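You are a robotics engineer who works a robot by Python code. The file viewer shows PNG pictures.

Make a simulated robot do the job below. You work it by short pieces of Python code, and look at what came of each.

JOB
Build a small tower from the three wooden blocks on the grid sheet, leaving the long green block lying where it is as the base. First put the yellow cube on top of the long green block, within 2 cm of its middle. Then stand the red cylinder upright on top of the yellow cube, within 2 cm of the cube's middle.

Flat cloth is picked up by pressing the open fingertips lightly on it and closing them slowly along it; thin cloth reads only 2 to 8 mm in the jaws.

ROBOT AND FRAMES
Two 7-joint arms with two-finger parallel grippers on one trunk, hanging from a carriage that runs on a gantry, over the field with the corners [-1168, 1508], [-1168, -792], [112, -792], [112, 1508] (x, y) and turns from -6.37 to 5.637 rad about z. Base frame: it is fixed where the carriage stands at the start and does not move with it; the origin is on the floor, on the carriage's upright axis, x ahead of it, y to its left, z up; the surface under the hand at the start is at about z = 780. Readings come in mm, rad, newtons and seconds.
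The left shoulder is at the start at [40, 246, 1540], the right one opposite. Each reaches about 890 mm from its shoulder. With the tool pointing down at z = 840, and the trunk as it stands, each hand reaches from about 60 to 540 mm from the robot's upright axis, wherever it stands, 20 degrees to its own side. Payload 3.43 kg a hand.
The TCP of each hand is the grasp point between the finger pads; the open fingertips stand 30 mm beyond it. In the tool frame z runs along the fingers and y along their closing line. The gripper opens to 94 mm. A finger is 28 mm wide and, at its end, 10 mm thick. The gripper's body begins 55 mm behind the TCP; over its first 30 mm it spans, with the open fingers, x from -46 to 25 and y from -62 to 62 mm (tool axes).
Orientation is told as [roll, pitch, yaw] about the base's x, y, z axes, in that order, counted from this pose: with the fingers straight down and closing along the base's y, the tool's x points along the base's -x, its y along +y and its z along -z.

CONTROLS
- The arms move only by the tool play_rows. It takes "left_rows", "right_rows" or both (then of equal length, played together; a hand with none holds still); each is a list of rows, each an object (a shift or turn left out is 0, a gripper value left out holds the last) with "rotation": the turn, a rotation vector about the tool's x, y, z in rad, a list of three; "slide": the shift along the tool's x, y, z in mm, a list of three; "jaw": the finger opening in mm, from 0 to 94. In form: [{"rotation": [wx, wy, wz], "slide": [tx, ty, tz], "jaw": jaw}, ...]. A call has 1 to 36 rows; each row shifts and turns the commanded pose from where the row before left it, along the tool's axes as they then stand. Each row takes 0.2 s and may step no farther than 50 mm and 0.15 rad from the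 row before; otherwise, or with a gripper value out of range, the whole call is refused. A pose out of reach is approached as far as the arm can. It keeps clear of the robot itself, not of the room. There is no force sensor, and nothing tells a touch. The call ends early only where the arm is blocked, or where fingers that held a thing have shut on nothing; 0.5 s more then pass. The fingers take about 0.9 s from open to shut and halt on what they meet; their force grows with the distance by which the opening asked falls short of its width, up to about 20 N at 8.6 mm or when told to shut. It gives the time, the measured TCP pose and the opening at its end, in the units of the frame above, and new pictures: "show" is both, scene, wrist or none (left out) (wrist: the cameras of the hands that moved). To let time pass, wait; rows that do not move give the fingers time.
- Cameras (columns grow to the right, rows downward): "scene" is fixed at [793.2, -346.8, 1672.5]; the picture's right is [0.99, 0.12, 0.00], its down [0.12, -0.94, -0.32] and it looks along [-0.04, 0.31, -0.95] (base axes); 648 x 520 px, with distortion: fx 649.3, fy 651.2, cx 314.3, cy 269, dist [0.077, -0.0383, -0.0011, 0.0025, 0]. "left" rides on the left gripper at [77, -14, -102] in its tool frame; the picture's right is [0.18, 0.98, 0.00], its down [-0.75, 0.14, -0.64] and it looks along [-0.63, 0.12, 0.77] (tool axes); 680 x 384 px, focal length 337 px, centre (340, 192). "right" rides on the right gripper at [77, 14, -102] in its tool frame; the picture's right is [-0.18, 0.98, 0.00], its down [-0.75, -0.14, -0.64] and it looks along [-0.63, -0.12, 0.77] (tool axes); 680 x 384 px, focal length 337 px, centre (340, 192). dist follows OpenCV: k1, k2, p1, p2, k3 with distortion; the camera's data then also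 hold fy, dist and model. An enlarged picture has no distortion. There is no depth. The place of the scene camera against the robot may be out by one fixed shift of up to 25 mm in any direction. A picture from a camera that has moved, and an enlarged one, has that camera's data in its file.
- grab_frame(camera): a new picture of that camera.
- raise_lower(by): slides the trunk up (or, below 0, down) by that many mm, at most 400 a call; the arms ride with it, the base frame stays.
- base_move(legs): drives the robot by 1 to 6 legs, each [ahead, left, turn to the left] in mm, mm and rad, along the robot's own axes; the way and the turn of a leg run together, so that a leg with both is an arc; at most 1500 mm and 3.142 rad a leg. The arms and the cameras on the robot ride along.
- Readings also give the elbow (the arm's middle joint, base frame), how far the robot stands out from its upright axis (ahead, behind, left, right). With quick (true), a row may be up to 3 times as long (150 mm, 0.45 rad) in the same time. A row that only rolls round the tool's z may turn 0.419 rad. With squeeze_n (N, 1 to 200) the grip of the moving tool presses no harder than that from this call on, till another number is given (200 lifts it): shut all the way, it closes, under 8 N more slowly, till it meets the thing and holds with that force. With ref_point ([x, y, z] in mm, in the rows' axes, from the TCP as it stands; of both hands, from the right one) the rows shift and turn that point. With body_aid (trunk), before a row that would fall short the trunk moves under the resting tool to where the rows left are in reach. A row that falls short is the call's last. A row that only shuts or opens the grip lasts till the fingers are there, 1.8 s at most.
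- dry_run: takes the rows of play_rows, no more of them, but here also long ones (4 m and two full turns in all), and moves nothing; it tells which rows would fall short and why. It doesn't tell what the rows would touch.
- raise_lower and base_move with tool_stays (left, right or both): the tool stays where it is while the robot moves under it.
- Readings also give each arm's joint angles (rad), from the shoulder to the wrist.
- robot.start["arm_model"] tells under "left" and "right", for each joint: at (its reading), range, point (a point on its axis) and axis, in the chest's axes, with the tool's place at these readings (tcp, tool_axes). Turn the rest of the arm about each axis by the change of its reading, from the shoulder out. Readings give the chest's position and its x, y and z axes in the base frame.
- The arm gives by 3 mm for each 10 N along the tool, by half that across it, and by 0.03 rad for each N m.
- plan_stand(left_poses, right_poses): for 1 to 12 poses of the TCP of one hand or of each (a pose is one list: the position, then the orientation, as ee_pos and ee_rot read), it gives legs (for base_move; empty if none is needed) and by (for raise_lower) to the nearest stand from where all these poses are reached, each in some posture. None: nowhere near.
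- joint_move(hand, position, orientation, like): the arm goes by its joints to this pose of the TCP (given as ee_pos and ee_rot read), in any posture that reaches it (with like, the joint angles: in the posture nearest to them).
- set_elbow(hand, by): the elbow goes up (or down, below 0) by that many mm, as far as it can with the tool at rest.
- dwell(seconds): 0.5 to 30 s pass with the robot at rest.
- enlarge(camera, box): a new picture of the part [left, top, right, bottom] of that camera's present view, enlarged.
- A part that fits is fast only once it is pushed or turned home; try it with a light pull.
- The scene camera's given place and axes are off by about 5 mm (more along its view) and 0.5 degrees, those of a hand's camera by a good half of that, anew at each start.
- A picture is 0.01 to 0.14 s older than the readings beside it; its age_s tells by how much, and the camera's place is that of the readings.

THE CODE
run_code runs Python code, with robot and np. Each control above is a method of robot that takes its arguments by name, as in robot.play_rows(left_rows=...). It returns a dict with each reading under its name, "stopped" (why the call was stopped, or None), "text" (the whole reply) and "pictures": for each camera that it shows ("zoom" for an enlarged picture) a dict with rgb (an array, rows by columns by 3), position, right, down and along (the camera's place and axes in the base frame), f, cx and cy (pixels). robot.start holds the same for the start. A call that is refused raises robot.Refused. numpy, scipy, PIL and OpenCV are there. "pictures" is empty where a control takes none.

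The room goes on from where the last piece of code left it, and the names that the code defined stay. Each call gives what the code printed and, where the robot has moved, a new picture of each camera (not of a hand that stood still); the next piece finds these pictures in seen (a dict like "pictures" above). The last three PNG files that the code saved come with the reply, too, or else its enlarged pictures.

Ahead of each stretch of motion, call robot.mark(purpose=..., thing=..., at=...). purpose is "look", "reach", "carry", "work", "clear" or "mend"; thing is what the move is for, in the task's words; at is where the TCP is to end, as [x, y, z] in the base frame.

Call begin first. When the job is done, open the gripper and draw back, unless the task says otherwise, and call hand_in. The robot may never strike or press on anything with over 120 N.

Request:
begin()

```text
The code runs in /workdir/runs/start0.
clock: 0.0
left_ee_pos: [460.0, 58.3, 1019.6]
left_ee_rot: [0.001, 0.0, 0.0]
left_opening: 94.1
left_joint angles: [0.182, -0.082, -0.408, 1.449, -0.023, -1.646, 0.44]
left_elbow: [129.8, 205.6, 1214.9]
right_ee_pos: [456.7, -333.1, 1045.2]
right_ee_rot: [-0.001, -0.001, 0.001]
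right_opening: 93.9
right_joint angles: [0.098, 0.012, 0.22, 1.639, -0.052, -1.737, -0.169]
right_elbow: [104.3, -256.7, 1205.5]
trunk travel left (down, up): [-693.0, 88.0]
robot x, y, heading: [-2.5, 0.1, -0.001]
stands out: [511.0, 94.0, 308.0, 395.0]
chest position: [-0.1, 0.5, 1539.9]
chest axes: [[1.0, 0.0, 0.0], [0.0, 1.0, 0.0], [0.0, 0.0, 1.0]]
at 0 s; pictures: scene, right, left
```

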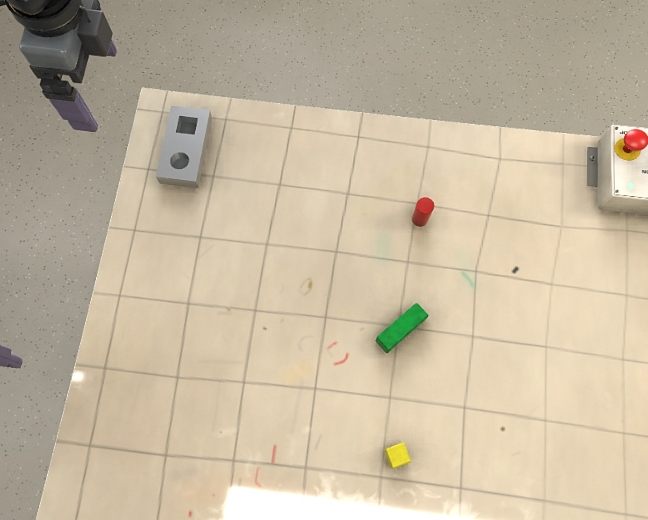

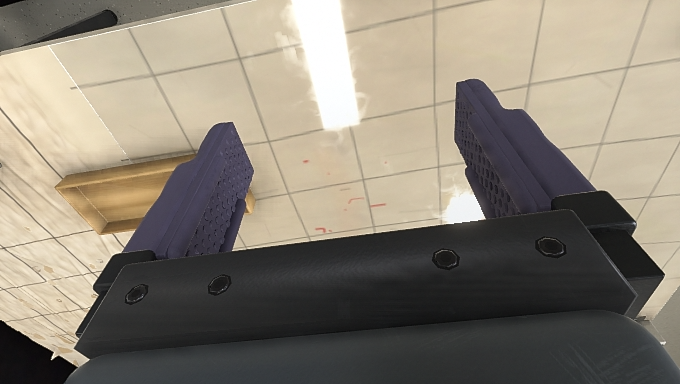

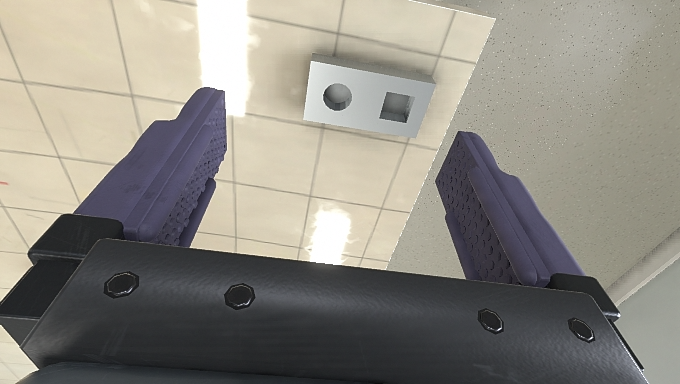

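```python
import cv2
from PIL import Image
print(robot.start.keys())
for k,v in robot.start['pictures'].items():
    print(k,{a:b for a,b in v.items() if a!='rgb'})
print(robot.start['arm_model'])
Z={}
for n,b in dict(y=[368,425,428,485],g=[362,288,442,368],r=[393,182,453,242]).items():
    r=robot.enlarge(camera='scene',box=b)
    Z[n]=r['pictures']['zoom']
    print({a:b for a,b in Z[n].items() if a!='rgb'},Z[n]['rgb'].shape)
    Image.fromarray(Z[n]['rgb']).save(n+'.png')
```

```text
dict_keys(['stopped', 'text', 'clock', 'left_ee_pos', 'left_ee_rot', 'left_opening', 'left_joint angles', 'left_elbow', 'right_ee_pos', 'right_ee_rot', 'right_opening', 'right_joint angles', 'right_elbow', 'trunk travel left (down, up)', 'robot x, y, heading', 'stands out', 'chest position', 'chest axes', 'pictures', 'arm_model'])
scene {'position': array([ 793.2, -346.8, 1672.5]), 'right': array([0.9924, 0.123 , 0.    ]), 'down': array([ 0.1167, -0.9414, -0.3165]), 'along': array([-0.0389,  0.3141, -0.9486]), 'f': 649.3, 'cx': 314.3, 'cy': 269.0, 'fy': 651.2, 'dist': array([ 0.077 , -0.0383, -0.0011,  0.0025,  0.    ]), 'model': 'radial', 'age_s': 0.038}
right {'position': array([ 379.4, -319.9, 1147. ]), 'right': array([1.826e-01, 9.832e-01, 8.000e-04]), 'down': array([ 0.7529, -0.1404,  0.6429]), 'along': array([ 0.6323, -0.1168, -0.7659]), 'f': 336.7, 'cx': 340.0, 'cy': 192.0, 'age_s': 0.036}
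left {'position': array([ 382.9,   42.5, 1120.1]), 'right': array([-1.841e-01,  9.829e-01,  1.000e-04]), 'down': array([0.7536, 0.1411, 0.6421]), 'along': array([ 0.631 ,  0.1183, -0.7666]), 'f': 336.7, 'cx': 340.0, 'cy': 192.0, 'age_s': 0.04}
{'left': {'at': [0.18117, -0.08151, -0.40893, 1.44793, -0.02321, -1.64637, 0.43965], 'range': [[-1.15192, 2.96706], [-0.40143, 2.56563], [-2.56563, 2.56563], [0.03491, 2.51327], [-1.46608, 1.46608], [-2.00713, 2.00713], [-3.00197, 3.00197]], 'point': [[40.0, 173.2, 0.0], [40.0, 246.2, 0.0], [58.3, 237.9, -99.6], [128.9, 206.2, -326.0], [389.2, 91.1, -335.8], [459.7, 57.9, -329.9], [459.7, 57.9, -384.9]], 'axis': [[0.0, -1.0, 0.0], [0.9836, 0.0, 0.1802], [-0.1796, 0.0813, 0.9804], [-0.4045, -0.9145, 0.0018], [-0.0683, 0.0321, 0.9971], [-0.4256, -0.9049, 0.0], [0.0, 0.0, 1.0]], 'slides': [False, False, False, False, False, False, False], 'tcp': [459.7, 57.9, -519.9], 'tool_axes': [[-1.0, 0.0, 0.0], [0.0, 1.0, 0.0], [0.0, 0.0, -1.0]]}, 'right': {'at': [0.09704, 0.01274, 0.22009, 1.63956, -0.05201, -1.73748, -0.16895], 'range': [[-1.15192, 2.96706], [-0.40143, 2.56563], [-2.56563, 2.56563], [0.03491, 2.51327], [-1.46608, 1.46608], [-2.00713, 2.00713], [-3.00197, 3.00197]], 'point': [[40.0, -173.2, 0.0], [40.0, -246.2, 0.0], [49.9, -247.5, -101.1], [103.2, -257.3, -334.1], [380.6, -319.6, -318.1], [456.6, -332.6, -305.1], [456.6, -332.6, -360.1]], 'axis': [[0.0, -1.0, 0.0], [-0.9953, 0.0, -0.097], [0.097, -0.0128, -0.9952], [-0.2185, -0.9758, -0.0088], [0.1634, -0.0277, -0.9862], [-0.1681, -0.9858, -0.0001], [0.0, 0.0002, -1.0]], 'slides': [False, False, False, False, False, False, False], 'tcp': [456.6, -332.5, -495.1], 'tool_axes': [[-1.0, 0.0, 0.0], [0.0, 1.0, 0.0002], [0.0, 0.0002, -1.0]]}}
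{'position': array([ 793.2, -346.8, 1672.5]), 'right': array([0.9924, 0.123 , 0.    ]), 'down': array([ 0.1167, -0.9414, -0.3165]), 'along': array([-0.0389,  0.3141, -0.9486]), 'f': 5704.5, 'cx': -404.9, 'cy': -1358.3, 'age_s': 0.038} (520, 648, 3)
{'position': array([ 793.2, -346.8, 1672.5]), 'right': array([0.9924, 0.123 , 0.    ]), 'down': array([ 0.1167, -0.9414, -0.3165]), 'along': array([-0.0389,  0.3141, -0.9486]), 'f': 4241.7, 'cx': -246.6, 'cy': -123.8, 'age_s': 0.038} (520, 648, 3)
{'position': array([ 793.2, -346.8, 1672.5]), 'right': array([0.9924, 0.123 , 0.    ]), 'down': array([ 0.1167, -0.9414, -0.3165]), 'along': array([-0.0389,  0.3141, -0.9486]), 'f': 5657.5, 'cx': -618.7, 'cy': 753.0, 'age_s': 0.038} (520, 648, 3)
at 0 s; pictures: y.png, g.png, r.png
```

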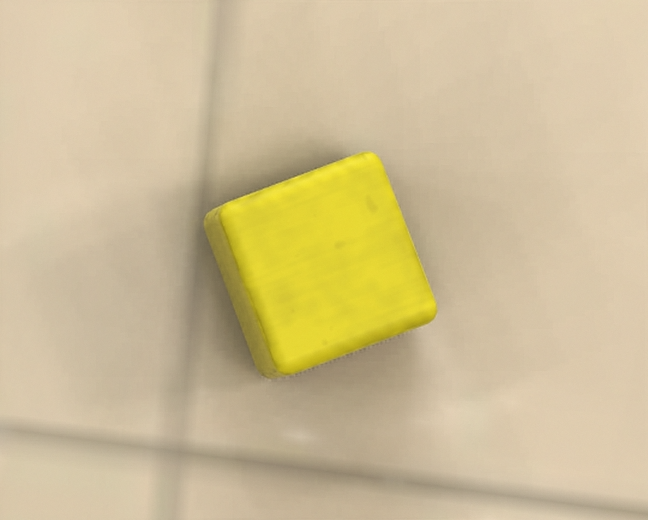

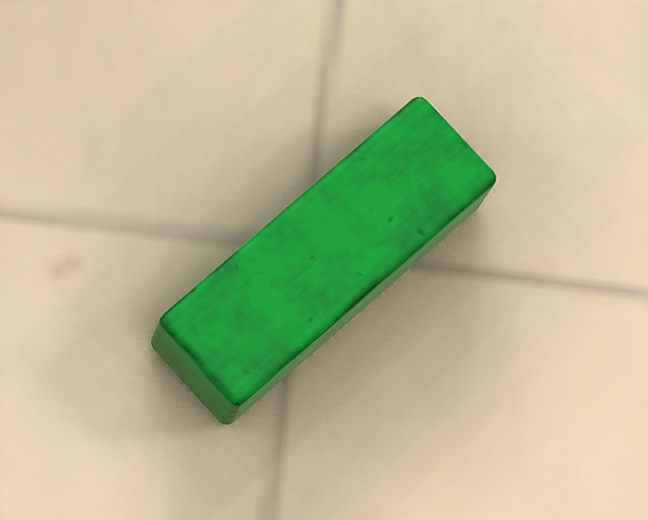

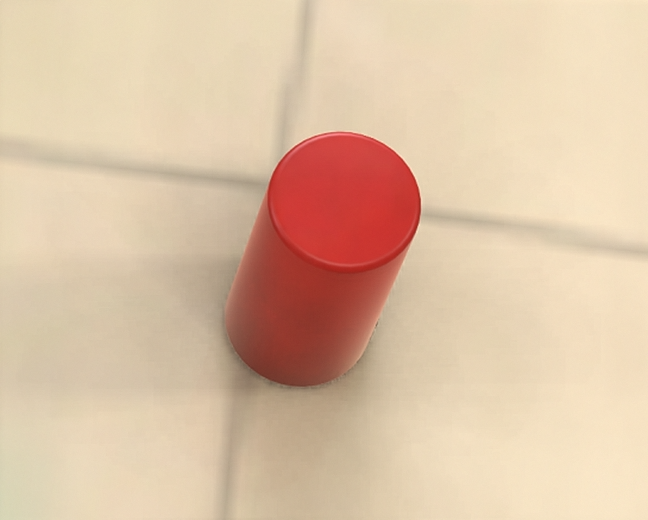

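```python
def ray(c,u,v):
    if 'dist' in c:
        K=np.array([[c['f'],0,c['cx']],[0,c['fy'],c['cy']],[0,0,1]])
        x,y=cv2.undistortPoints(np.array([[[u,v]]],float),K,np.array(c['dist']))[0,0]
    else:
        x=(u-c['cx'])/c['f'];y=(v-c['cy'])/c.get('fy',c['f'])
    d=x*c['right']+y*c['down']+c['along']
    return d/np.linalg.norm(d)
def hit(c,u,v,z):
    d=ray(c,u,v);p=c['position'];return p+d*(z-p[2])/d[2]
def proj(c,P):
    q=np.array(P,float)-c['position'];x=q@c['right']/(q@c['along']);y=q@c['down']/(q@c['along'])
    if 'dist' in c:
        k1,k2,p1,p2,k3=c['dist'];r2=x*x+y*y;s=1+k1*r2+k2*r2**2+k3*r2**3
        x,y=x*s+2*p1*x*y+p2*(r2+2*x*x),y*s+p1*(r2+2*y*y)+2*p2*x*y
    return np.array([c['cx']+c['f']*x,c['cy']+c.get('fy',c['f'])*y])
np.set_printoptions(precision=1,suppress=True)
for p in [(217,205),(377,149),(440,318),(279,378)]: print('y',hit(Z['y'],*p,805))
for p in [(419,95),(498,178),(236,407),(159,320)]: print('g',hit(Z['g'],*p,805))
for p in [(150,343),(227,426)]: print('gb',hit(Z['g'],*p,780))
print(hit(Z['r'],344,201,830),hit(Z['r'],299,317,780))
S=robot.start['pictures']
for n,(cam,b) in dict(a=('scene',[130,80,250,200]),b=('left',[280,0,500,160]),c=('scene',[0,0,160,160])).items():
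    Z[n]=robot.enlarge(camera=cam,box=b)['pictures']['zoom']
    Image.fromarray(Z[n]['rgb']).save(n+'.png')
```

```text
y [ 878.1 -288.5  805. ]
y [ 900.7 -277.7  805. ]
y [ 911.8 -300.4  805. ]
y [ 889.2 -311.7  805. ]
g [903.6 -90.7 805. ]
g [ 921.5 -106.8  805. ]
g [ 871.  -162.2  805. ]
g [ 853.5 -145.9  805. ]
gb [ 853.8 -145.3  780. ]
gb [ 871.7 -161.2  780. ]
[902.1  45.1 830. ] [902.4  45.9 780. ]
at 0 s; pictures: a.png, b.png, c.png
```

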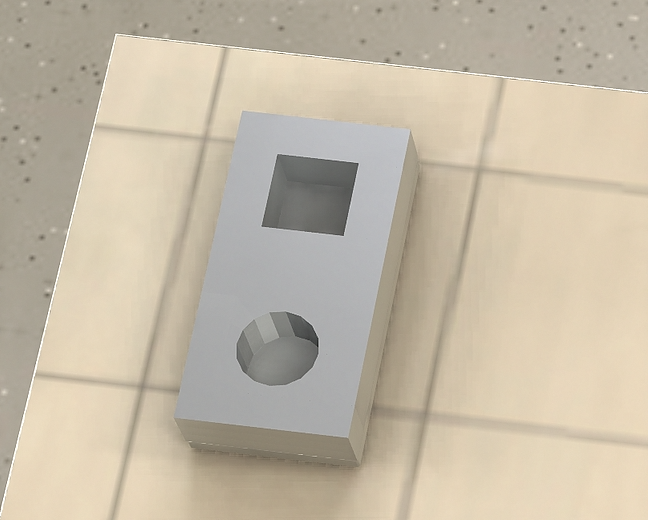

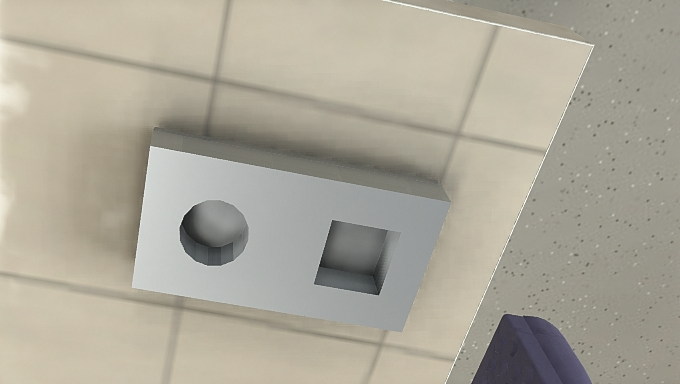

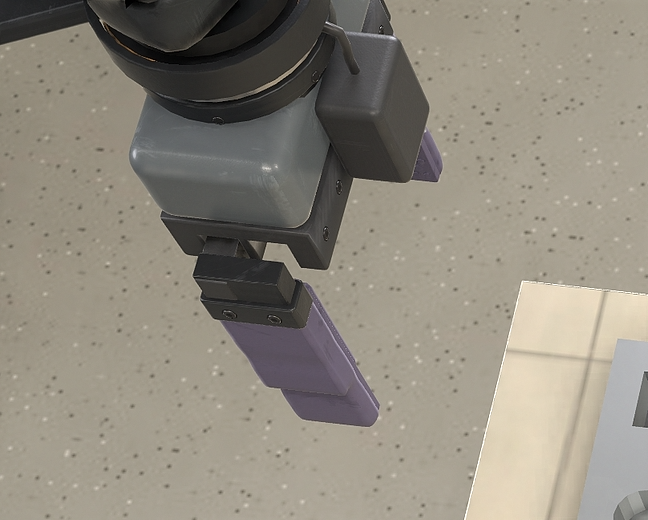

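```python
def tri(rs):
    A=np.zeros((3,3));b=np.zeros(3)
    for p,d in rs:
        M=np.eye(3)-np.outer(d,d);A+=M;b+=M@p
    X=np.linalg.solve(A,b)
    return X,[round(float(np.linalg.norm(np.cross(X-p,d))),1) for p,d in rs]
pairs=[((115,34),(594,45)),((206,135),(459,133)),((144,385),(217,80)),((481,168),(383,343)),((428,413),(179,306)),((243,111),(449,202)),((411,128),(402,332)),((349,437),(132,288)),((175,417),(150,146))]
for i,(a,b) in enumerate(pairs):
    z=780 if i<5 else 810
    print(tri([(Z['a']['position'],ray(Z['a'],*a)),(Z['b']['position'],ray(Z['b'],*b))]),hit(Z['a'],*a,z),hit(Z['b'],*b,z))
for n,(cam,b) in dict(d=('scene',[30,280,330,520]),e=('right',[230,20,570,250]),f=('scene',[0,320,80,400])).items():
    Z[n]=robot.enlarge(camera=cam,box=b)['pictures']['zoom']
    Image.fromarray(Z[n]['rgb']).save(n+'.png')
for dx in(-14,14):
  for dy in (47,57):
    print(proj(Z['c'],[460+dx,58.3-dy,989.6]),proj(Z['f'],[456.7+dx,-333.1+dy,1015.2]))
```

```text
(array([438.3, 217.7, 757.8]), [9.4, 9.4]) [448.  214.4 780. ] [431.9 197.7 780. ]
(array([481.5, 174.8, 764.2]), [10.6, 10.6]) [489.1 177.  780. ] [472.6 159.  780. ]
(array([479.5,  67.7, 775.1]), [12.0, 12.0]) [487.3  76.  780. ] [470.9  57.8 780. ]
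(array([585.5, 172.6, 768.2]), [9.0, 9.0]) [589.6 175.7 780. ] [574.3 159.5 780. ]
(array([582. ,  68.3, 775.8]), [11.5, 11.5]) [587.4  77.5 780. ] [572.5  58.3 780. ]
(array([502. , 171.8, 789.6]), [9.7, 9.7]) [510.3 170.4 810. ] [490.6 154.7 810. ]
(array([564., 171., 793.]), [8.9, 8.9]) [569.6 170.9 810. ] [550.4 155.7 810. ]
(array([562.6,  44.9, 801.4]), [11.0, 11.0]) [569.6  51.2 810. ] [551.  36. 810.]
(array([501.3,  45.1, 801. ]), [11.8, 11.8]) [510.3  51.4 810. ] [490.7  35.9 810. ]
[254.5 425. ] [-104.8  383.9]
[247.7 449.4] [-86.3 319.7]
[330.5 433.5] [ 72.2 406.3]
[324. 458.] [ 89.8 341.9]
at 0 s; pictures: d.png, e.png, f.png
```

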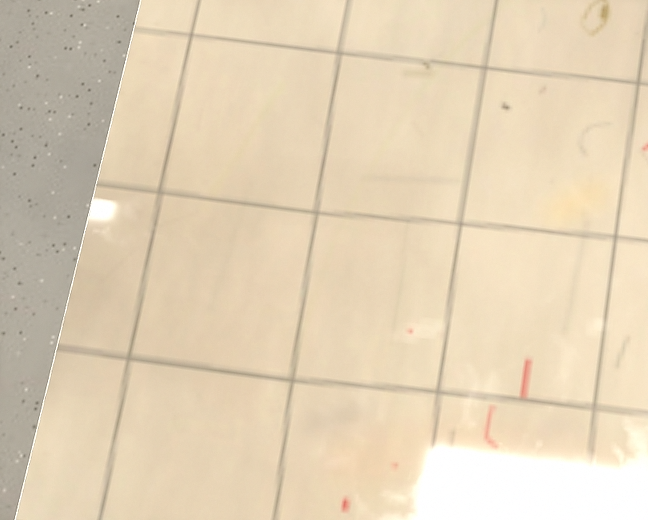

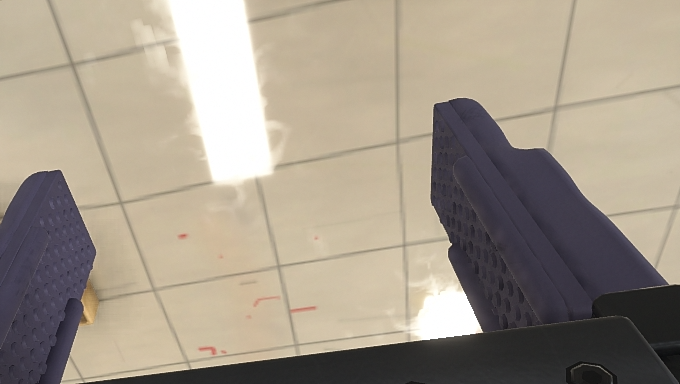

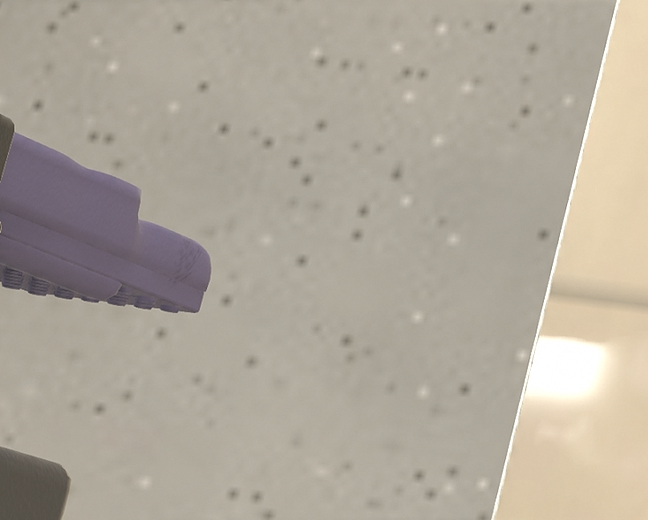

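```python
from scipy.optimize import least_squares
from scipy.spatial.transform import Rotation as Rot
pr=[((527,378),(303,310)),((410,331),(316,238)),((345,505),(183,236)),((395,465),(221,257)),((440,392),(278,266)),((293,379),(257,177)),((595,408),(296,344)),((317,212),(398,142)),((461,222),(405,245)),((340,53),(555,108))]
for a,b in pr: print(hit(Z['d'],*a,780),hit(Z['e'],*b,780),hit(Z['d'],*a,780)-hit(Z['e'],*b,780))
def adj(c,t,w):
    R=Rot.from_rotvec(w).as_matrix();d=dict(c)
    d['position']=c['position']+t
    for k in('right','down','along'): d[k]=R@c[k]
    return d
def res(x):
    ts,ws,tl,wl,tr,wr=x[:18].reshape(6,3);zt=x[18];zb=x[19]
    r=[]
    for i,(a,b) in enumerate(pairs):
        z=zt if i<5 else zb
        r+=list((hit(adj(Z['a'],ts,ws),*a,z)-hit(adj(Z['b'],tl,wl),*b,z))[:2]/0.7)
    for a,b in pr:
        r+=list((hit(adj(Z['d'],ts,ws),*a,zt)-hit(adj(Z['e'],tr,wr),*b,zt))[:2]/1.2)
    r+=list(ts/14)+list(ws/0.007)+list(tl/2.5)+list(wl/0.004)+list(tr/2.5)+list(wr/0.004)+[(zt-780)/8]
    return np.array(r)
x0=np.zeros(20);x0[18]=780;x0[19]=810
s=least_squares(res,x0,x_scale=[1,1,1,.001,.001,.001]*3+[1,1])
with np.printoptions(precision=4): print(s.x,np.sqrt(np.diag(np.linalg.inv(s.jac.T@s.jac))),s.cost)
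ts,ws=s.x[:3],s.x[3:6];zt=s.x[18]
A=lambda c:adj(c,ts,ws)
Y=np.array([hit(A(Z['y']),*p,zt+25) for p in [(217,205),(377,149),(440,318),(279,378)]])
G=np.array([hit(A(Z['g']),*p,zt+25) for p in [(419,95),(498,178),(236,407),(159,320)]])
Rr=hit(A(Z['r']),344,201,zt+50)
print(Y,Y.mean(0),G,G.mean(0),Rr)
for Q in(Y,G):
    for i in range(4):
        d=Q[(i+1)%4]-Q[i];print(np.linalg.norm(d),np.degrees(np.arctan2(d[1],d[0])))
```

```text
[ 735.9 -312.2  780. ] [ 718.4 -325.8  780. ] [17.5 13.6  0. ]
[ 660.8 -293.5  780. ] [ 643.3 -307.1  780. ] [17.4 13.5  0. ]
[ 639.5 -397.   780. ] [ 622.1 -410.4  780. ] [17.4 13.4  0. ]
[ 665.  -371.3  780. ] [ 648.  -385.1  780. ] [17.  13.7  0. ]
[ 684.8 -326.8  780. ] [ 665.7 -340.7  780. ] [19.2 13.9  0. ]
[ 595.  -330.3  780. ] [ 581.2 -344.3  780. ] [13.9 14.   0. ]
[ 779.1 -324.4  780. ] [ 759.9 -337.   780. ] [19.3 12.6  0. ]
[ 590.4 -228.8  780. ] [ 572.1 -242.6  780. ] [18.3 13.9  0. ]
[ 681.4 -223.8  780. ] [ 663.2 -237.5  780. ] [18.1 13.7  0. ]
[ 585.7 -124.8  780. ] [ 566.5 -138.7  780. ] [19.2 13.8  0. ]
[-16.569  -12.7522  -2.7488  -0.0006   0.002    0.0038   0.2671   0.5759
  -1.7761   0.0005   0.001    0.0011   0.2613  -0.1693   1.4403   0.0003
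  -0.0035  -0.0017 784.3357 808.6215] [6.0313 5.1951 6.0448 0.0048 0.0052 0.0033 2.0542 2.3387 2.0209 0.0037
 0.0036 0.0032 2.043  2.3052 2.0265 0.0036 0.0034 0.0032 3.6867 3.4871] 12.884357818096781
[[ 858.8 -302.   809.3]
 [ 881.3 -291.2  809.3]
 [ 892.3 -313.6  809.3]
 [ 869.9 -324.9  809.3]] [ 875.6 -307.9  809.3] [[ 883.4 -105.8  809.3]
 [ 901.2 -121.6  809.3]
 [ 851.3 -176.7  809.3]
 [ 833.9 -160.6  809.3]] [ 867.4 -141.2  809.3] [881.3  28.7 834.3]
24.924176202834307 25.761142302844156
25.04484454855017 -63.866723603373174
25.03568588637299 -153.3263780795302
25.44307011651601 115.8834879104808
23.792533293674737 -41.75130213352226
74.31238944640928 -132.1191865545686
23.736598448620704 137.25537108512145
73.90054116599818 47.924896463099806
at 0 s; pictures: none, as the robot has not moved
```

```python
d2r=np.radians
def poses(yc,yg,yr):
    return [[876,-308,817,0,0,d2r(yc)],[876,-308,900,0,0,d2r(yc)],[867,-141,842,0,0,d2r(yg)],[867,-141,960,0,0,d2r(yg)],[881,29,825,0,0,d2r(yr)],[881,29,920,0,0,d2r(yr)]]
r=robot.plan_stand(right_poses=poses(26,48,48));print(r['text'])
r=robot.plan_stand(left_poses=poses(-64,-42,-30));print(r['text'])
r=robot.plan_stand(left_poses=poses(26,48,20));print(r['text'])
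AM=robot.start['arm_model']
def fk(h,q):
    m=AM[h];R=np.eye(3);t=np.zeros(3);pts=[]
    for i in range(7):
        p=np.array(m['point'][i]);a=np.array(m['axis'][i]);a=a/np.linalg.norm(a)
        pts.append(R@p+t)
        Ri=Rot.from_rotvec(a*(q[i]-m['at'][i])).as_matrix()
        t=t+R@(p-Ri@p);R=R@Ri
    return R@np.array(m['tcp'])+t,R@np.array(m['tool_axes']).T,pts
R0=np.diag([-1.,1,-1])
def Rm(rpy): return Rot.from_euler('xyz',rpy).as_matrix()@R0
def ik(h,P,R,stand,q0=None):
    x,y,th,z=stand;Rc=Rot.from_euler('z',th).as_matrix()
    p=Rc.T@(np.array(P)-[x,y,z]);Rl=Rc.T@R
    q0=np.array(AM[h]['at']) if q0 is None else q0
    rg=np.array(AM[h]['range'])
    def f(q):
        a,b,_=fk(h,q)
        return np.r_[a-p,300*Rot.from_matrix(b@Rl.T).as_rotvec(),0.5*(q-q0)]
    s=least_squares(f,q0,bounds=(rg[:,0],rg[:,1]))
    return s.x,np.linalg.norm(s.fun[:6])
with np.printoptions(precision=2):
  for st in [(105,0,0.7,1300),(105,0,0.8,1330),(105,0,0.9,1350),(105,0,0.6,1250)]:
    print(st)
    for p in poses(26,48,48):
        print(*ik('right',p[:3],Rm(p[3:]),st))
```

```text
legs: [[109.1, -75.0, 0.0], [0.0, 0.0, 1.047]]
by: -500.0
legs: [[109.1, -225.0, 0.0], [0.0, 0.0, -1.047]]
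by: -500.0
legs: [[109.1, -225.0, 0.0], [0.0, 0.0, -1.047]]
by: -500.0
(105, 0, 0.7, 1300)
[ 0.44  0.57  0.83  0.8  -0.19 -1.51 -0.53] 0.0030705346076223203
[ 0.45  0.54  0.86  1.06 -0.16 -1.75 -0.57] 0.001787107581452354
[ 0.48  0.35  0.63  1.07 -0.25 -1.65 -0.6 ] 0.0016964316840022123
[ 0.55  0.35  0.63  1.31 -0.2  -1.95 -0.66] 0.0011938790846853277
[ 0.74  0.28  0.28  0.68 -0.12 -1.47 -0.41] 0.004670076546705498
[ 0.73  0.26  0.32  0.98 -0.15 -1.75 -0.4 ] 0.00216946475705827
(105, 0, 0.8, 1330)
[ 0.33  0.61  0.98  0.75 -0.2  -1.43 -0.55] 0.003468339057953201
[ 0.34  0.56  1.02  1.04 -0.17 -1.69 -0.6 ] 0.0018766749792834066
[ 0.38  0.38  0.77  1.07 -0.26 -1.6  -0.61] 0.0017027929234563067
[ 0.44  0.37  0.78  1.34 -0.2  -1.91 -0.7 ] 0.0012192239997338844
[ 0.63  0.34  0.4   0.74 -0.14 -1.44 -0.41] 0.0038893449766072754
[ 0.61  0.31  0.45  1.05 -0.15 -1.73 -0.43] 0.0017774313751204088
(105, 0, 0.9, 1350)
[ 0.23  0.65  1.14  0.7  -0.22 -1.38 -0.57] 0.003968836199050685
[ 0.23  0.58  1.19  1.03 -0.18 -1.65 -0.63] 0.0020421597746659325
[ 0.29  0.4   0.91  1.08 -0.28 -1.57 -0.63] 0.0017474938591911099
[ 0.34  0.39  0.93  1.37 -0.19 -1.89 -0.74] 0.0013184982333825184
[ 0.52  0.38  0.54  0.8  -0.16 -1.43 -0.42] 0.0031728462189479986
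[ 0.5   0.34  0.58  1.12 -0.15 -1.72 -0.46] 0.0014993887018530793
(105, 0, 0.6, 1250)
[ 0.55  0.52  0.69  0.88 -0.17 -1.62 -0.52] 0.0026171694308186736
[ 0.59  0.52  0.7   1.07 -0.15 -1.84 -0.55] 0.0017529504934186023
[ 0.59  0.31  0.5   1.09 -0.24 -1.75 -0.58] 0.001669156131316895
[ 0.67  0.35  0.41  1.27 -0.   -2.01 -0.77] 3.237966460623052
[ 0.85  0.21  0.18  0.67 -0.12 -1.54 -0.4 ] 0.0049849320764321385
[ 0.86  0.2   0.21  0.92 -0.15 -1.8  -0.39] 0.0026346137642258042
at 0 s; pictures: scene
```

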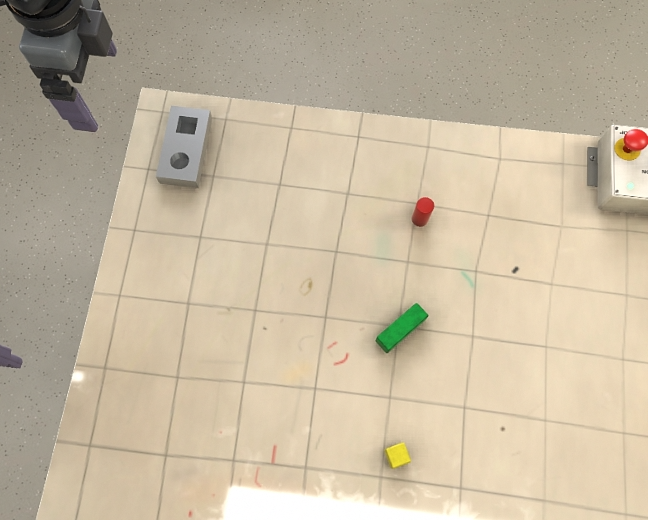

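```python
with np.printoptions(precision=2):
    q=None
    for t in np.linspace(0,1,6):
        q,e=ik('right',[456.7,-333.1,1045],Rm([0,0,0]),(108*t,-45*t,1.05*t,1540),q);print(q,round(e,2),fk('right',q)[2][3])
    for t in np.linspace(0,1,5):
        q,e=ik('right',[456.7+419*t,-333.1+25*t,1045],Rm([0,0,d2r(26)*t]),(108,-45,1.05,1540),q);print(q,round(e,2),fk('right',q)[2][3])
    for z in (1390,1370):
      for p in poses(26,48,48):
        print(z,*ik('right',p[:3],Rm(p[3:]),(108,-45,1.05,z),q))
```

```text
[ 0.1   0.01  0.22  1.64 -0.05 -1.74 -0.17] 0.0 [ 103.39 -257.47 -334.06]
[-0.09 -0.05  0.47  1.86 -0.02 -1.75 -0.25] 0.0 [  36.77 -243.27 -340.18]
[-0.21 -0.19  0.76  2.02  0.03 -1.74 -0.38] 0.0 [  -7.54 -201.9  -333.94]
[-0.2  -0.37  1.09  2.13  0.11 -1.7  -0.6 ] 0.0 [ -11.79 -148.14 -321.62]
[-0.29 -0.4   1.17  2.14  0.87 -1.72 -1.22] 0.01 [ -39.6  -140.28 -313.34]
[-0.37 -0.4   1.31  2.08  1.45 -1.83 -1.72] 0.0 [ -70.45 -141.58 -304.29]
[-0.37 -0.4   1.31  2.08  1.45 -1.83 -1.72] 0.0 [ -70.45 -141.58 -304.29]
[-0.39 -0.14  1.16  1.93  1.33 -1.88 -1.53] 0.0 [ -76.23 -226.62 -319.13]
[-0.26  0.11  1.13  1.68  1.24 -1.87 -1.52] 0.0 [ -33.91 -311.91 -325.51]
[-0.03  0.34  1.18  1.35  1.09 -1.74 -1.57] 0.0 [  43.14 -385.38 -310.41]
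[ 0.24  0.59  1.24  0.89  0.8  -1.5  -1.49] 0.0 [ 113.63 -459.27 -254.79]
1390 [ 0.3   0.65  1.39  0.56  0.54 -1.2  -1.34] 0.00235502389059307
1390 [ 0.24  0.59  1.23  0.91  0.81 -1.52 -1.5 ] 6.94833456770956e-05
1390 [ 0.36  0.38  1.    0.95  0.73 -1.41 -1.55] 0.00027428200863173057
1390 [ 0.17  0.46  0.78  1.31  0.79 -1.84 -1.42] 0.001166601629482434
1390 [ 0.66  0.37  0.8   0.54  0.66 -1.17 -1.25] 0.00263150844527801
1390 [ 0.53  0.38  0.54  0.94  0.9  -1.59 -1.33] 0.0010937337049967226
1370 [ 0.3   0.62  1.36  0.67  0.63 -1.28 -1.41] 0.0013052559674776704
1370 [ 0.2   0.59  1.18  0.97  0.84 -1.6  -1.5 ] 0.00034802021097697254
1370 [ 0.33  0.38  0.95  1.02  0.77 -1.49 -1.55] 0.0004507200887255105
1370 [ 0.15  0.49  0.77  1.36  0.77 -1.9  -1.39] 0.0012394648318536212
1370 [ 0.64  0.35  0.76  0.65  0.75 -1.25 -1.31] 0.0015798212379581574
1370 [ 0.5   0.4   0.48  1.01  0.88 -1.68 -1.28] 0.0012522691020913999
at 0 s; pictures: none, as the robot has not moved
```

```python
last=robot.start
def cur(r=None):
    r=r or last
    return np.array(r['right_ee_pos'],float),Rm(r['right_ee_rot'])
def mkrows(P,R,path):
    rows=[]
    for p,Rn,j in path:
        row={'slide':[float(v) for v in R.T@(np.array(p)-P)],'rotation':[float(v) for v in Rot.from_matrix(R.T@Rn).as_rotvec()]}
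        if j is not None: row['jaw']=float(j)
        rows.append(row);P=np.array(p,float);R=Rn
    return rows
def slerp(Ra,Rb,t): return Ra@Rot.from_rotvec(t*Rot.from_matrix(Ra.T@Rb).as_rotvec()).as_matrix()
def line(P,R,P1,R1,n,j=None):
    out=[]
    for i in range(1,n+1):
        t=i/n;t=0.5*t+0.5*t*t*(3-2*t)
        out.append((P+(np.array(P1)-P)*t,slerp(R,R1,t),j))
    return out
Ryaw=lambda d:Rm([0,0,d2r(d)])
P,R=cur()
rows=mkrows(P,R,line(P,R,[620,-323,1045],Ryaw(12),5))
dr=robot.dry_run(right_rows=rows);print(dr['text'])
robot.mark(purpose='reach',thing='yellow cube',at=[876,-308,820])
last=robot.play_rows(right_rows=rows);print(last['text'])
if last['stopped'] is None:
    th=1.05;V=np.array([[np.sin(th),-(1-np.cos(th))],[1-np.cos(th),np.sin(th)]])/th
    a,l=np.linalg.solve(V,[109,-45]);print(a,l)
    last=robot.base_move(legs=[[float(a),float(l),th]],tool_stays='right');print(last['text'])
```

```text
every row is in reach
clock: 1.5
left_ee_pos: [459.6, 58.5, 1019.4]
left_ee_rot: [0.001, 0.0, 0.0]
left_opening: 94.1
left_joint angles: [0.182, -0.08, -0.41, 1.449, -0.023, -1.646, 0.44]
left_elbow: [129.8, 205.6, 1214.9]
right_ee_pos: [619.7, -322.3, 1043.6]
right_ee_rot: [0.003, 0.003, 0.206]
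right_opening: 93.9
right_joint angles: [0.634, 0.089, 0.113, 0.874, -0.106, -1.517, -0.244]
right_elbow: [266.5, -279.0, 1285.9]
right joints allow a turn about the tool's z of: [4.712, -4.014]
trunk travel left (down, up): [-693.0, 88.0]
robot x, y, heading: [-2.5, 0.1, -0.001]
stands out: [668.0, 94.0, 308.0, 387.0]
chest position: [-0.3, 0.6, 1539.9]
chest axes: [[1.0, -0.0001, -0.0002], [0.0001, 1.0, 0.0001], [0.0002, -0.0001, 1.0]]
75.17164353801134 -98.01260513037165
clock: 10.4
left_ee_pos: [284.0, 386.0, 1020.3]
left_ee_rot: [0.0, 0.0, 1.06]
left_opening: 94.1
left_joint angles: [0.182, -0.082, -0.408, 1.449, -0.023, -1.646, 0.44]
left_elbow: [-6.8, 167.0, 1215.9]
right_ee_pos: [623.0, -317.3, 1044.7]
right_ee_rot: [0.006, -0.003, 0.22]
right_opening: 93.9
right_joint angles: [0.024, -0.162, 1.669, 1.915, -0.023, -1.754, -0.805]
right_elbow: [326.3, -110.6, 1199.4]
trunk travel left (down, up): [-693.0, 88.0]
robot x, y, heading: [112.0, -43.1, 1.063]
stands out: [511.0, 94.0, 308.0, 634.0]
chest position: [108.7, -43.8, 1539.3]
chest axes: [[0.4889, 0.8723, -0.0001], [-0.8723, 0.4889, -0.0002], [-0.0001, 0.0002, 1.0]]
at 10 s; pictures: scene, right, left
```

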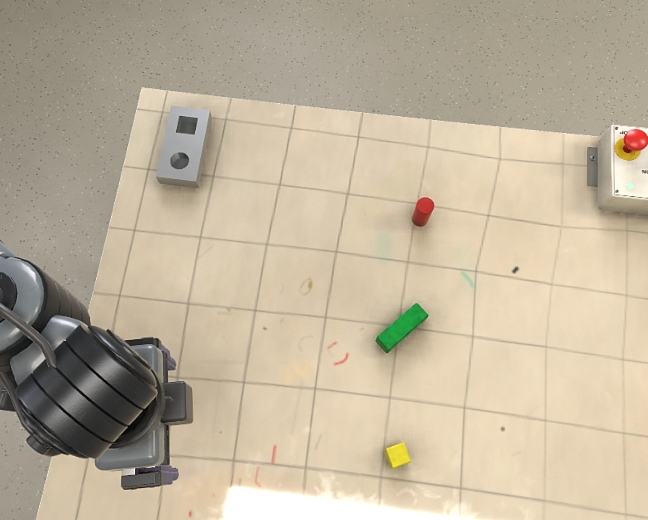

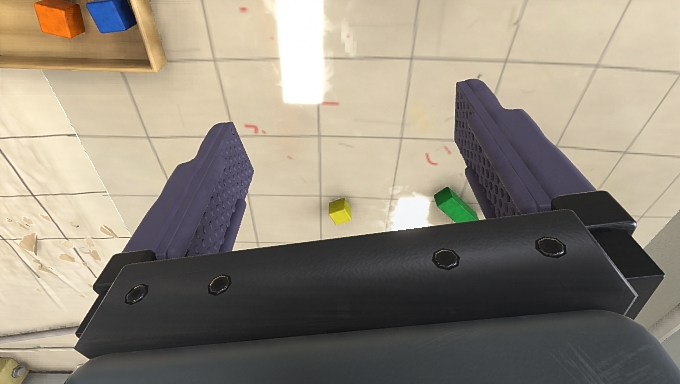

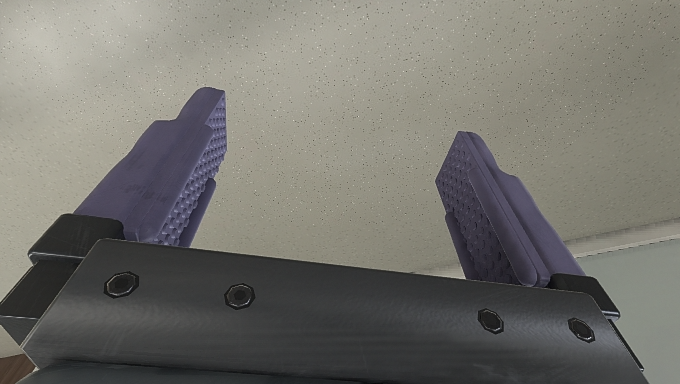

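```python
def zoom(n,cam,b):
    Z[n]=robot.enlarge(camera=cam,box=[int(v) for v in b])['pictures']['zoom']
    Image.fromarray(Z[n]['rgb']).save(n+'.png');return Z[n]
zoom('y1','right',[285,180,398,244]);zoom('g1','right',[400,172,513,236])
print([proj(Z['y1'],p) for p in Y],[proj(Z['g1'],p) for p in G])
```

```text
[array([356.5, 180.8]), array([398.4, 251.5]), array([301.7, 282.5]), array([255.6, 213.9])] [array([483.9, 321.4]), array([397.7, 371.2]), array([218.3, 216.2]), array([307.3, 160. ])]
at 10 s; pictures: y1.png, g1.png
```

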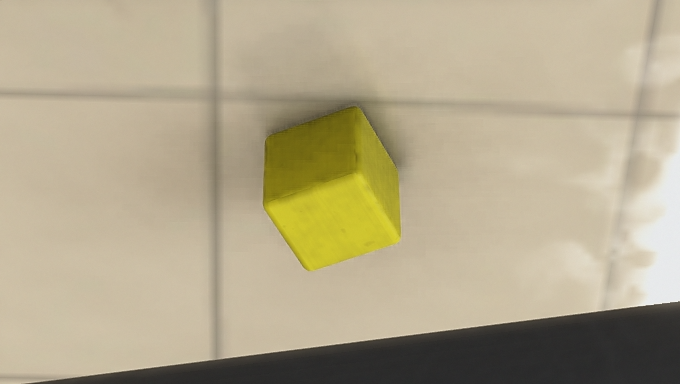

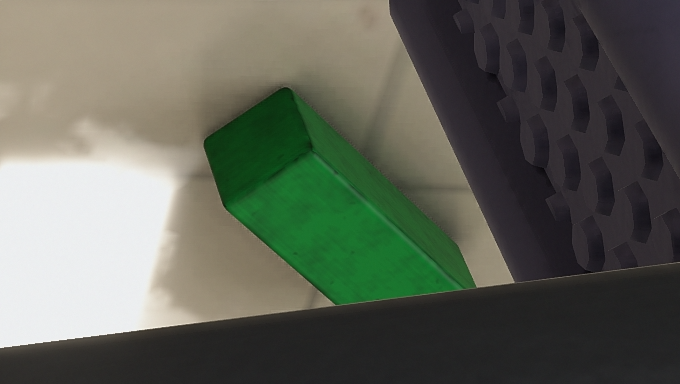

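```python
P,R=cur()
rows=mkrows(P,R,line(P,R,[874,-308,1035],Ryaw(26),7,60))
dr=robot.dry_run(right_rows=rows);print(dr['text'])
if 'every row is in reach' in dr['text']:
    robot.mark(purpose='reach',thing='yellow cube',at=[874,-308,820])
    last=robot.play_rows(right_rows=rows);print(last['stopped'],last['right_ee_pos'])
    if last['stopped'] is None:
        last=robot.raise_lower(by=-160);print(last['text'])
```

```text
every row is in reach
None [871.4, -309.0, 1034.4]
clock: 14.7
left_ee_pos: [283.0, 385.4, 859.7]
left_ee_rot: [0.0, 0.0, 1.06]
left_opening: 94.1
left_joint angles: [0.183, -0.079, -0.431, 1.45, 0.072, -1.649, 0.367]
left_elbow: [-9.0, 169.6, 1052.6]
right_ee_pos: [872.6, -308.8, 875.3]
right_ee_rot: [0.005, 0.003, 0.45]
right_opening: 59.9
right_joint angles: [0.105, 0.525, 1.361, 1.016, -0.045, -1.555, -0.737]
right_elbow: [533.9, -194.4, 1105.0]
trunk travel left (down, up): [-533.0, 248.0]
robot x, y, heading: [112.0, -43.1, 1.063]
stands out: [509.0, 94.0, 308.0, 850.0]
chest position: [108.2, -43.4, 1379.1]
chest axes: [[0.4889, 0.8724, 0.0], [-0.8724, 0.4889, -0.0001], [-0.0001, 0.0, 1.0]]
at 15 s; pictures: scene, right, left
```

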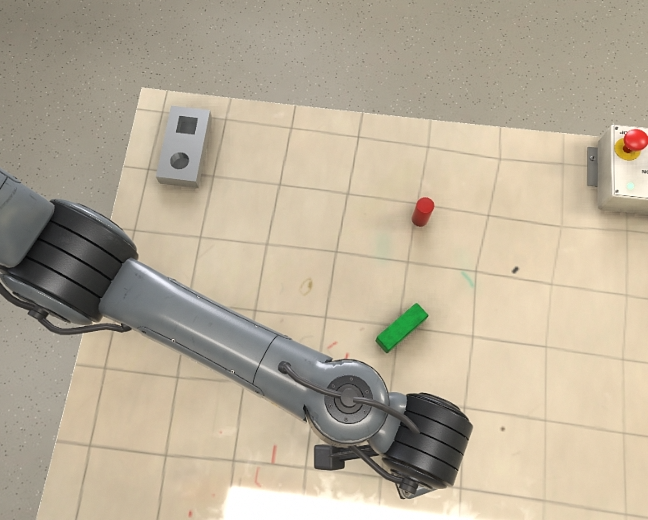

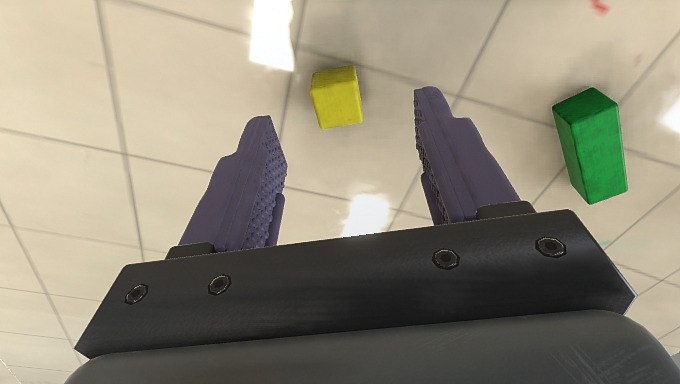

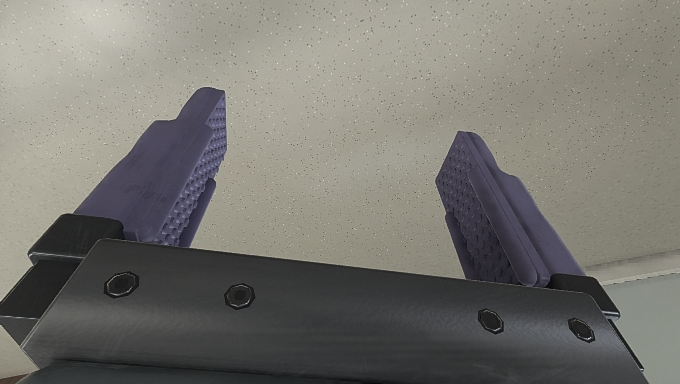

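```python
zoom('y2','right',[257,52,417,142]);zoom('g2','right',[440,80,680,215])
print([proj(Z['y2'],p) for p in Y],[proj(Z['g2'],p) for p in G])
```

```text
[array([437.7, 123.1]), array([465.1, 306.6]), array([278.4, 338.6]), array([231.3, 160.8])] [array([552.4, 322.9]), array([439. , 364.4]), array([389.9, 130.6]), array([526.2,  71. ])]
at 15 s; pictures: y2.png, g2.png
```

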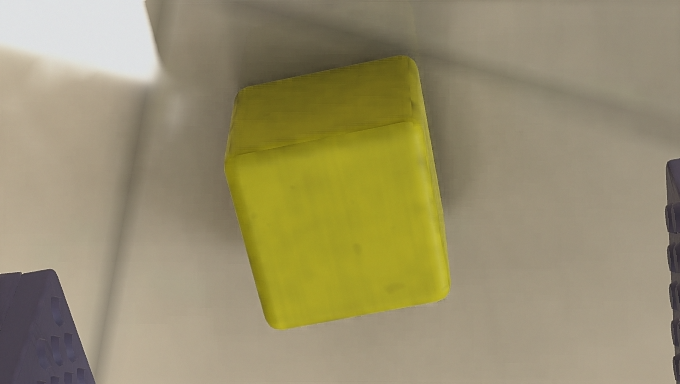

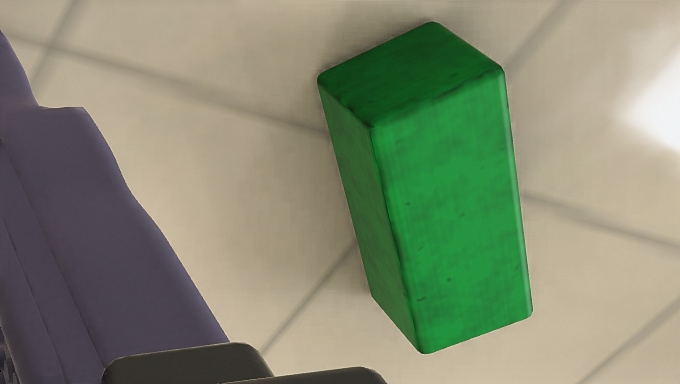

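```python
def T(*obs): return tri([(Z[n]['position'],ray(Z[n],*p)) for n,p in obs])
y1=[(359,171),(402,241),(309,273),(262,205)];y2=[(427,118),(452,299),(272,333),(222,157)]
for a,b in zip(y1,y2): print(T(('y1',a),('y2',b)))
print('bottom',T(('y1',(358,104)),('y2',(414,53))),T(('y1',(265,136)),('y2',(237,88))))
print('g',T(('g1',(224,207)),('g2',(371,126))),T(('g1',(313,150)),('g2',(504,66))),T(('g1',(203,141)),('g2',(316,76))),T(('g1',(290,85)),('g2',(433,19))))
for z in(803,805,807):
    Yq=np.array([hit(Z['y2'],*p,z) for p in y2]);Gq=np.array([hit(Z['g2'],*p,z) for p in [(534,315),(422,356),(371,126),(504,66)]])
    print(z,Yq.mean(0),Gq.mean(0))
    for Q in(Yq,Gq):
        print([(round(float(np.linalg.norm(d)),1),round(float(np.degrees(np.arctan2(d[1],d[0]))),1)) for d in np.roll(Q,-1,0)-Q])
```

```text
(array([ 860.8, -301.9,  803.7]), [0.7, 0.7])
(array([ 884.7, -290.7,  801.9]), [0.9, 0.9])
(array([ 895.9, -312.9,  802.3]), [1.1, 1.1])
(array([ 872.2, -324.7,  803.8]), [1.2, 1.2])
bottom (array([ 861.5, -302.1,  779.2]), [1.1, 1.1]) (array([ 872.3, -324.4,  779.5]), [1.1, 1.1])
g (array([ 854.4, -173.6,  801.9]), [0.8, 0.8]) (array([ 836.2, -157.4,  802.1]), [0.8, 0.8]) (array([ 854.5, -173.3,  778.3]), [0.8, 0.8]) (array([ 836.7, -156.6,  777.9]), [1.2, 1.2])
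803 [ 878.1 -308.6  803. ] [ 869.7 -139.6  803. ]
[(25.3, 24.9), (25.1, -62.8), (25.7, -152.5), (26.2, 116.3)]
[(24.3, -42.2), (75.0, -132.2), (24.1, 138.0), (75.1, 48.0)]
805 [ 877.2 -308.8  805. ] [ 868.8 -141.7  805. ]
[(25.0, 24.9), (24.8, -62.8), (25.4, -152.5), (25.9, 116.3)]
[(24.0, -42.2), (74.1, -132.2), (23.9, 138.0), (74.2, 48.0)]
807 [ 876.3 -309.1  807. ] [ 868.  -143.9  807. ]
[(24.7, 24.9), (24.5, -62.8), (25.1, -152.5), (25.6, 116.3)]
[(23.8, -42.2), (73.3, -132.2), (23.6, 138.0), (73.3, 48.0)]
at 15 s; pictures: none, as the robot has not moved
```

```python
P,R=cur()
tg=np.array([877.6,-308.5,815])
path=line(P,R,tg,Ryaw(26.5),4)
rows=mkrows(P,R,path+[(tg,Ryaw(26.5),None),(tg,Ryaw(26.5),0)])
dr=robot.dry_run(right_rows=rows);print(dr['text'])
if 'every row is in reach' in dr['text']:
    robot.mark(purpose='reach',thing='yellow cube',at=tg.tolist())
    last=robot.play_rows(right_rows=rows);print(last['text'])
    zoom('y3','right',[237,85,450,205])
```

```text
every row is in reach
clock: 17.2
left_ee_pos: [282.6, 385.2, 858.8]
left_ee_rot: [0.0, 0.0, 1.06]
left_opening: 94.1
left_joint angles: [0.182, -0.079, -0.431, 1.447, 0.072, -1.646, 0.367]
left_elbow: [-9.0, 169.6, 1052.6]
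right_ee_pos: [879.5, -307.1, 814.2]
right_ee_rot: [-0.006, 0.001, 0.467]
right_opening: 24.9
right_joint angles: [0.119, 0.595, 1.332, 0.731, -0.045, -1.335, -0.737]
right_elbow: [550.5, -200.4, 1117.3]
right joints allow a turn about the tool's z of: [4.712, -3.142]
trunk travel left (down, up): [-533.0, 248.0]
robot x, y, heading: [112.0, -43.1, 1.063]
stands out: [509.0, 94.0, 308.0, 853.0]
chest position: [108.1, -43.4, 1379.0]
chest axes: [[0.4889, 0.8724, 0.0], [-0.8724, 0.4889, 0.0], [0.0, 0.0, 1.0]]
at 17 s; pictures: scene, right, y3.png
```

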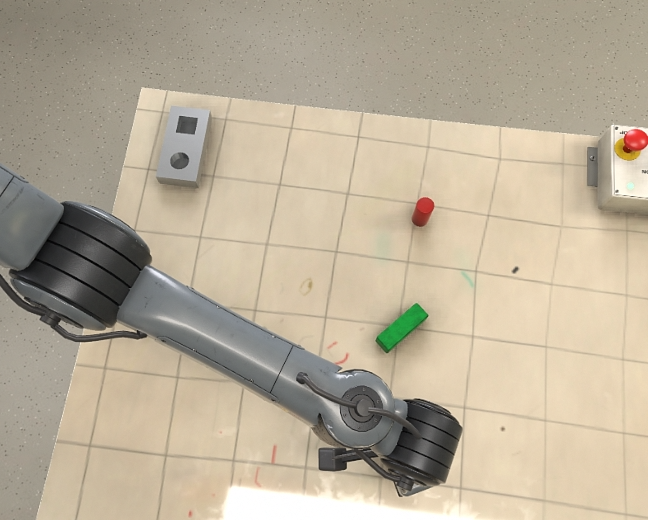

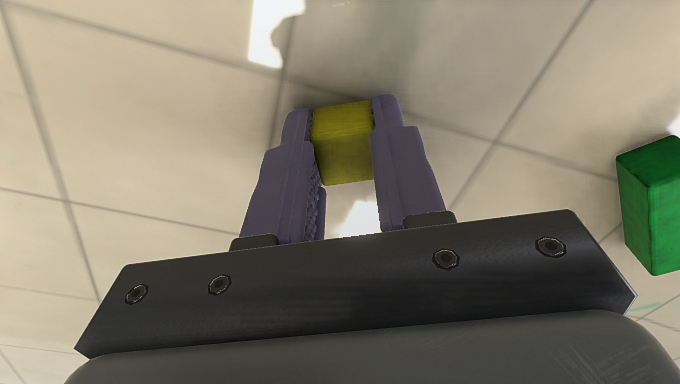

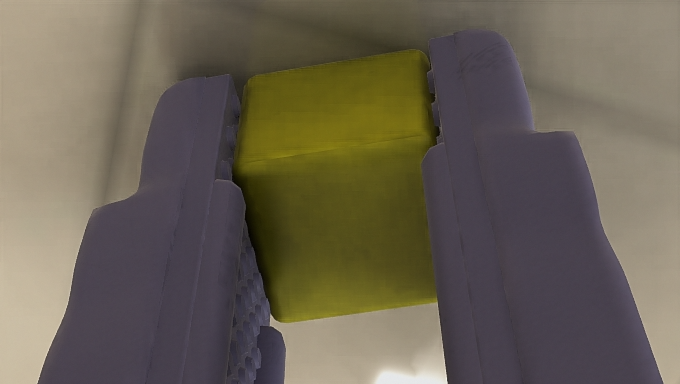

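```python
P,R=cur()
for p,z in [((233,166),804),((434,131),804),((277,324),804),((247,75),779.5),((425,47),779.5)]:
    print(R.T@(hit(Z['y3'],*p,z)-P))
def bez(P,R,c1,c2,P1,R1,n,j=None,r0=0.1,r1=0.9):
    tt=np.linspace(0,1,400)[:,None]
    C=(1-tt)**3*P+3*(1-tt)**2*tt*np.array(c1)+3*(1-tt)*tt**2*np.array(c2)+tt**3*np.array(P1)
    s=np.r_[0,np.cumsum(np.linalg.norm(np.diff(C,axis=0),axis=1))];s/=s[-1]
    out=[]
    for i in range(1,n+1):
        t=i/n;t=0.4*t+0.6*t*t*(3-2*t)
        out.append((np.array([np.interp(t,s,C[:,k]) for k in range(3)]),slerp(R,R1,np.clip((t-r0)/(r1-r0),0,1)),j))
    return out
tg=np.array([870.5,-139,856])
path=bez(P,R,P+[0,0,85],tg+[0,-20,45],tg,Ryaw(48),9)
print(np.array([p[0] for p in path]))
rows=mkrows(P,R,path)
dr=robot.dry_run(right_rows=rows);print(dr['text'])
if 'every row is in reach' in dr['text']:
    robot.mark(purpose='carry',thing='yellow cube',at=[870.5,-139,838.5])
    last=robot.play_rows(right_rows=rows);print(last['text'])
    zoom('y4','right',[200,45,484,205])
```

```text
[15.4 -9.2 10.3]
[15.7 15.3 10.1]
[-9.5 -9.2 10.2]
[15.4 -8.9 34.8]
[15.  15.8 34.6]
[[ 879.4 -305.7  828.1]
 [ 878.9 -297.5  847.8]
 [ 877.8 -278.8  866.5]
 [ 876.2 -251.8  879.2]
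 [ 874.5 -221.5  884.8]
 [ 872.8 -191.7  884.1]
 [ 871.5 -165.8  877.7]
 [ 870.7 -147.4  867.1]
 [ 870.5 -139.   856. ]]
every row is in reach
clock: 19.5
left_ee_pos: [282.6, 385.1, 858.7]
left_ee_rot: [0.0, 0.0, 1.06]
left_opening: 94.1
left_joint angles: [0.182, -0.079, -0.431, 1.447, 0.072, -1.646, 0.367]
left_elbow: [-9.0, 169.6, 1052.6]
right_ee_pos: [869.5, -140.7, 854.6]
right_ee_rot: [0.001, -0.003, 0.837]
right_opening: 24.9
right_joint angles: [0.199, 0.372, 1.068, 1.136, -0.141, -1.555, -0.742]
right_elbow: [510.0, -136.3, 1082.0]
right joints allow a turn about the tool's z of: [6.283, -4.189]
trunk travel left (down, up): [-533.0, 248.0]
robot x, y, heading: [112.0, -43.1, 1.063]
stands out: [509.0, 94.0, 308.0, 765.0]
chest position: [108.1, -43.5, 1379.0]
chest axes: [[0.4889, 0.8724, 0.0], [-0.8724, 0.4889, 0.0], [0.0, 0.0, 1.0]]
at 19 s; pictures: scene, right, y4.png
```

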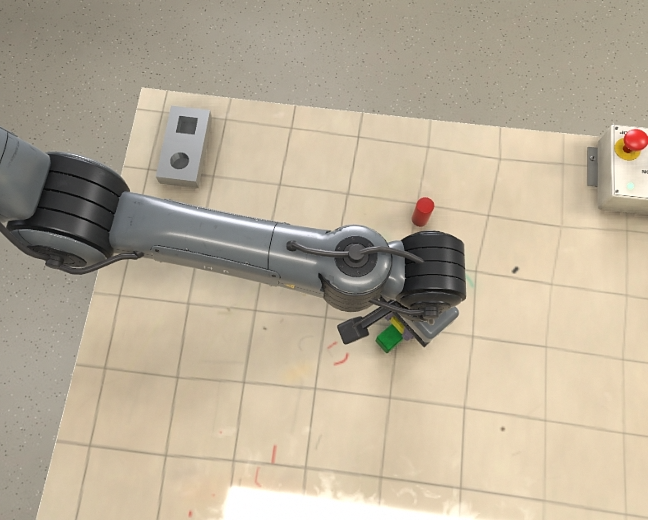

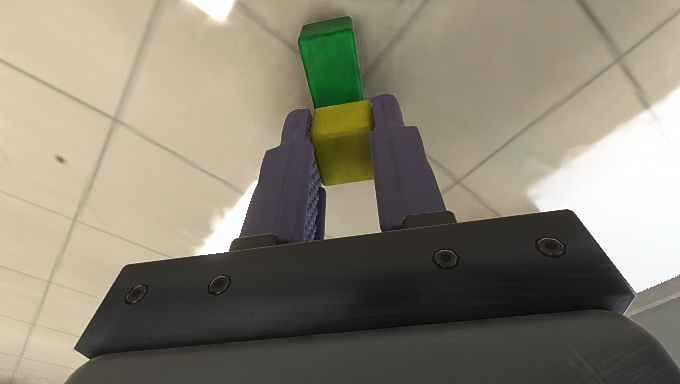

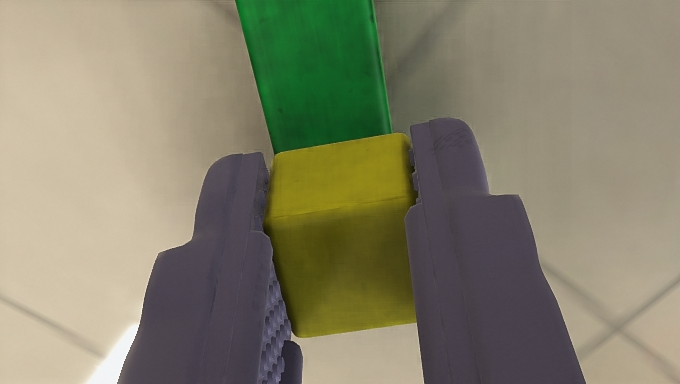

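```python
P,R=cur()
for p in [(236,0),(274,154),(373,0),(392,132)]:
    print(R.T@(hit(Z['y4'],*p,803)-P))
zoom('g4','right',[220,5,440,129])
zoom('s4','scene',[362,288,442,368])
```

```text
[ 36.5 -12.1  51.5]
[  5.4 -12.3  51.6]
[31.9 12.7 51.5]
[ 5.7 12.5 51.6]
at 19 s; pictures: g4.png, s4.png
```

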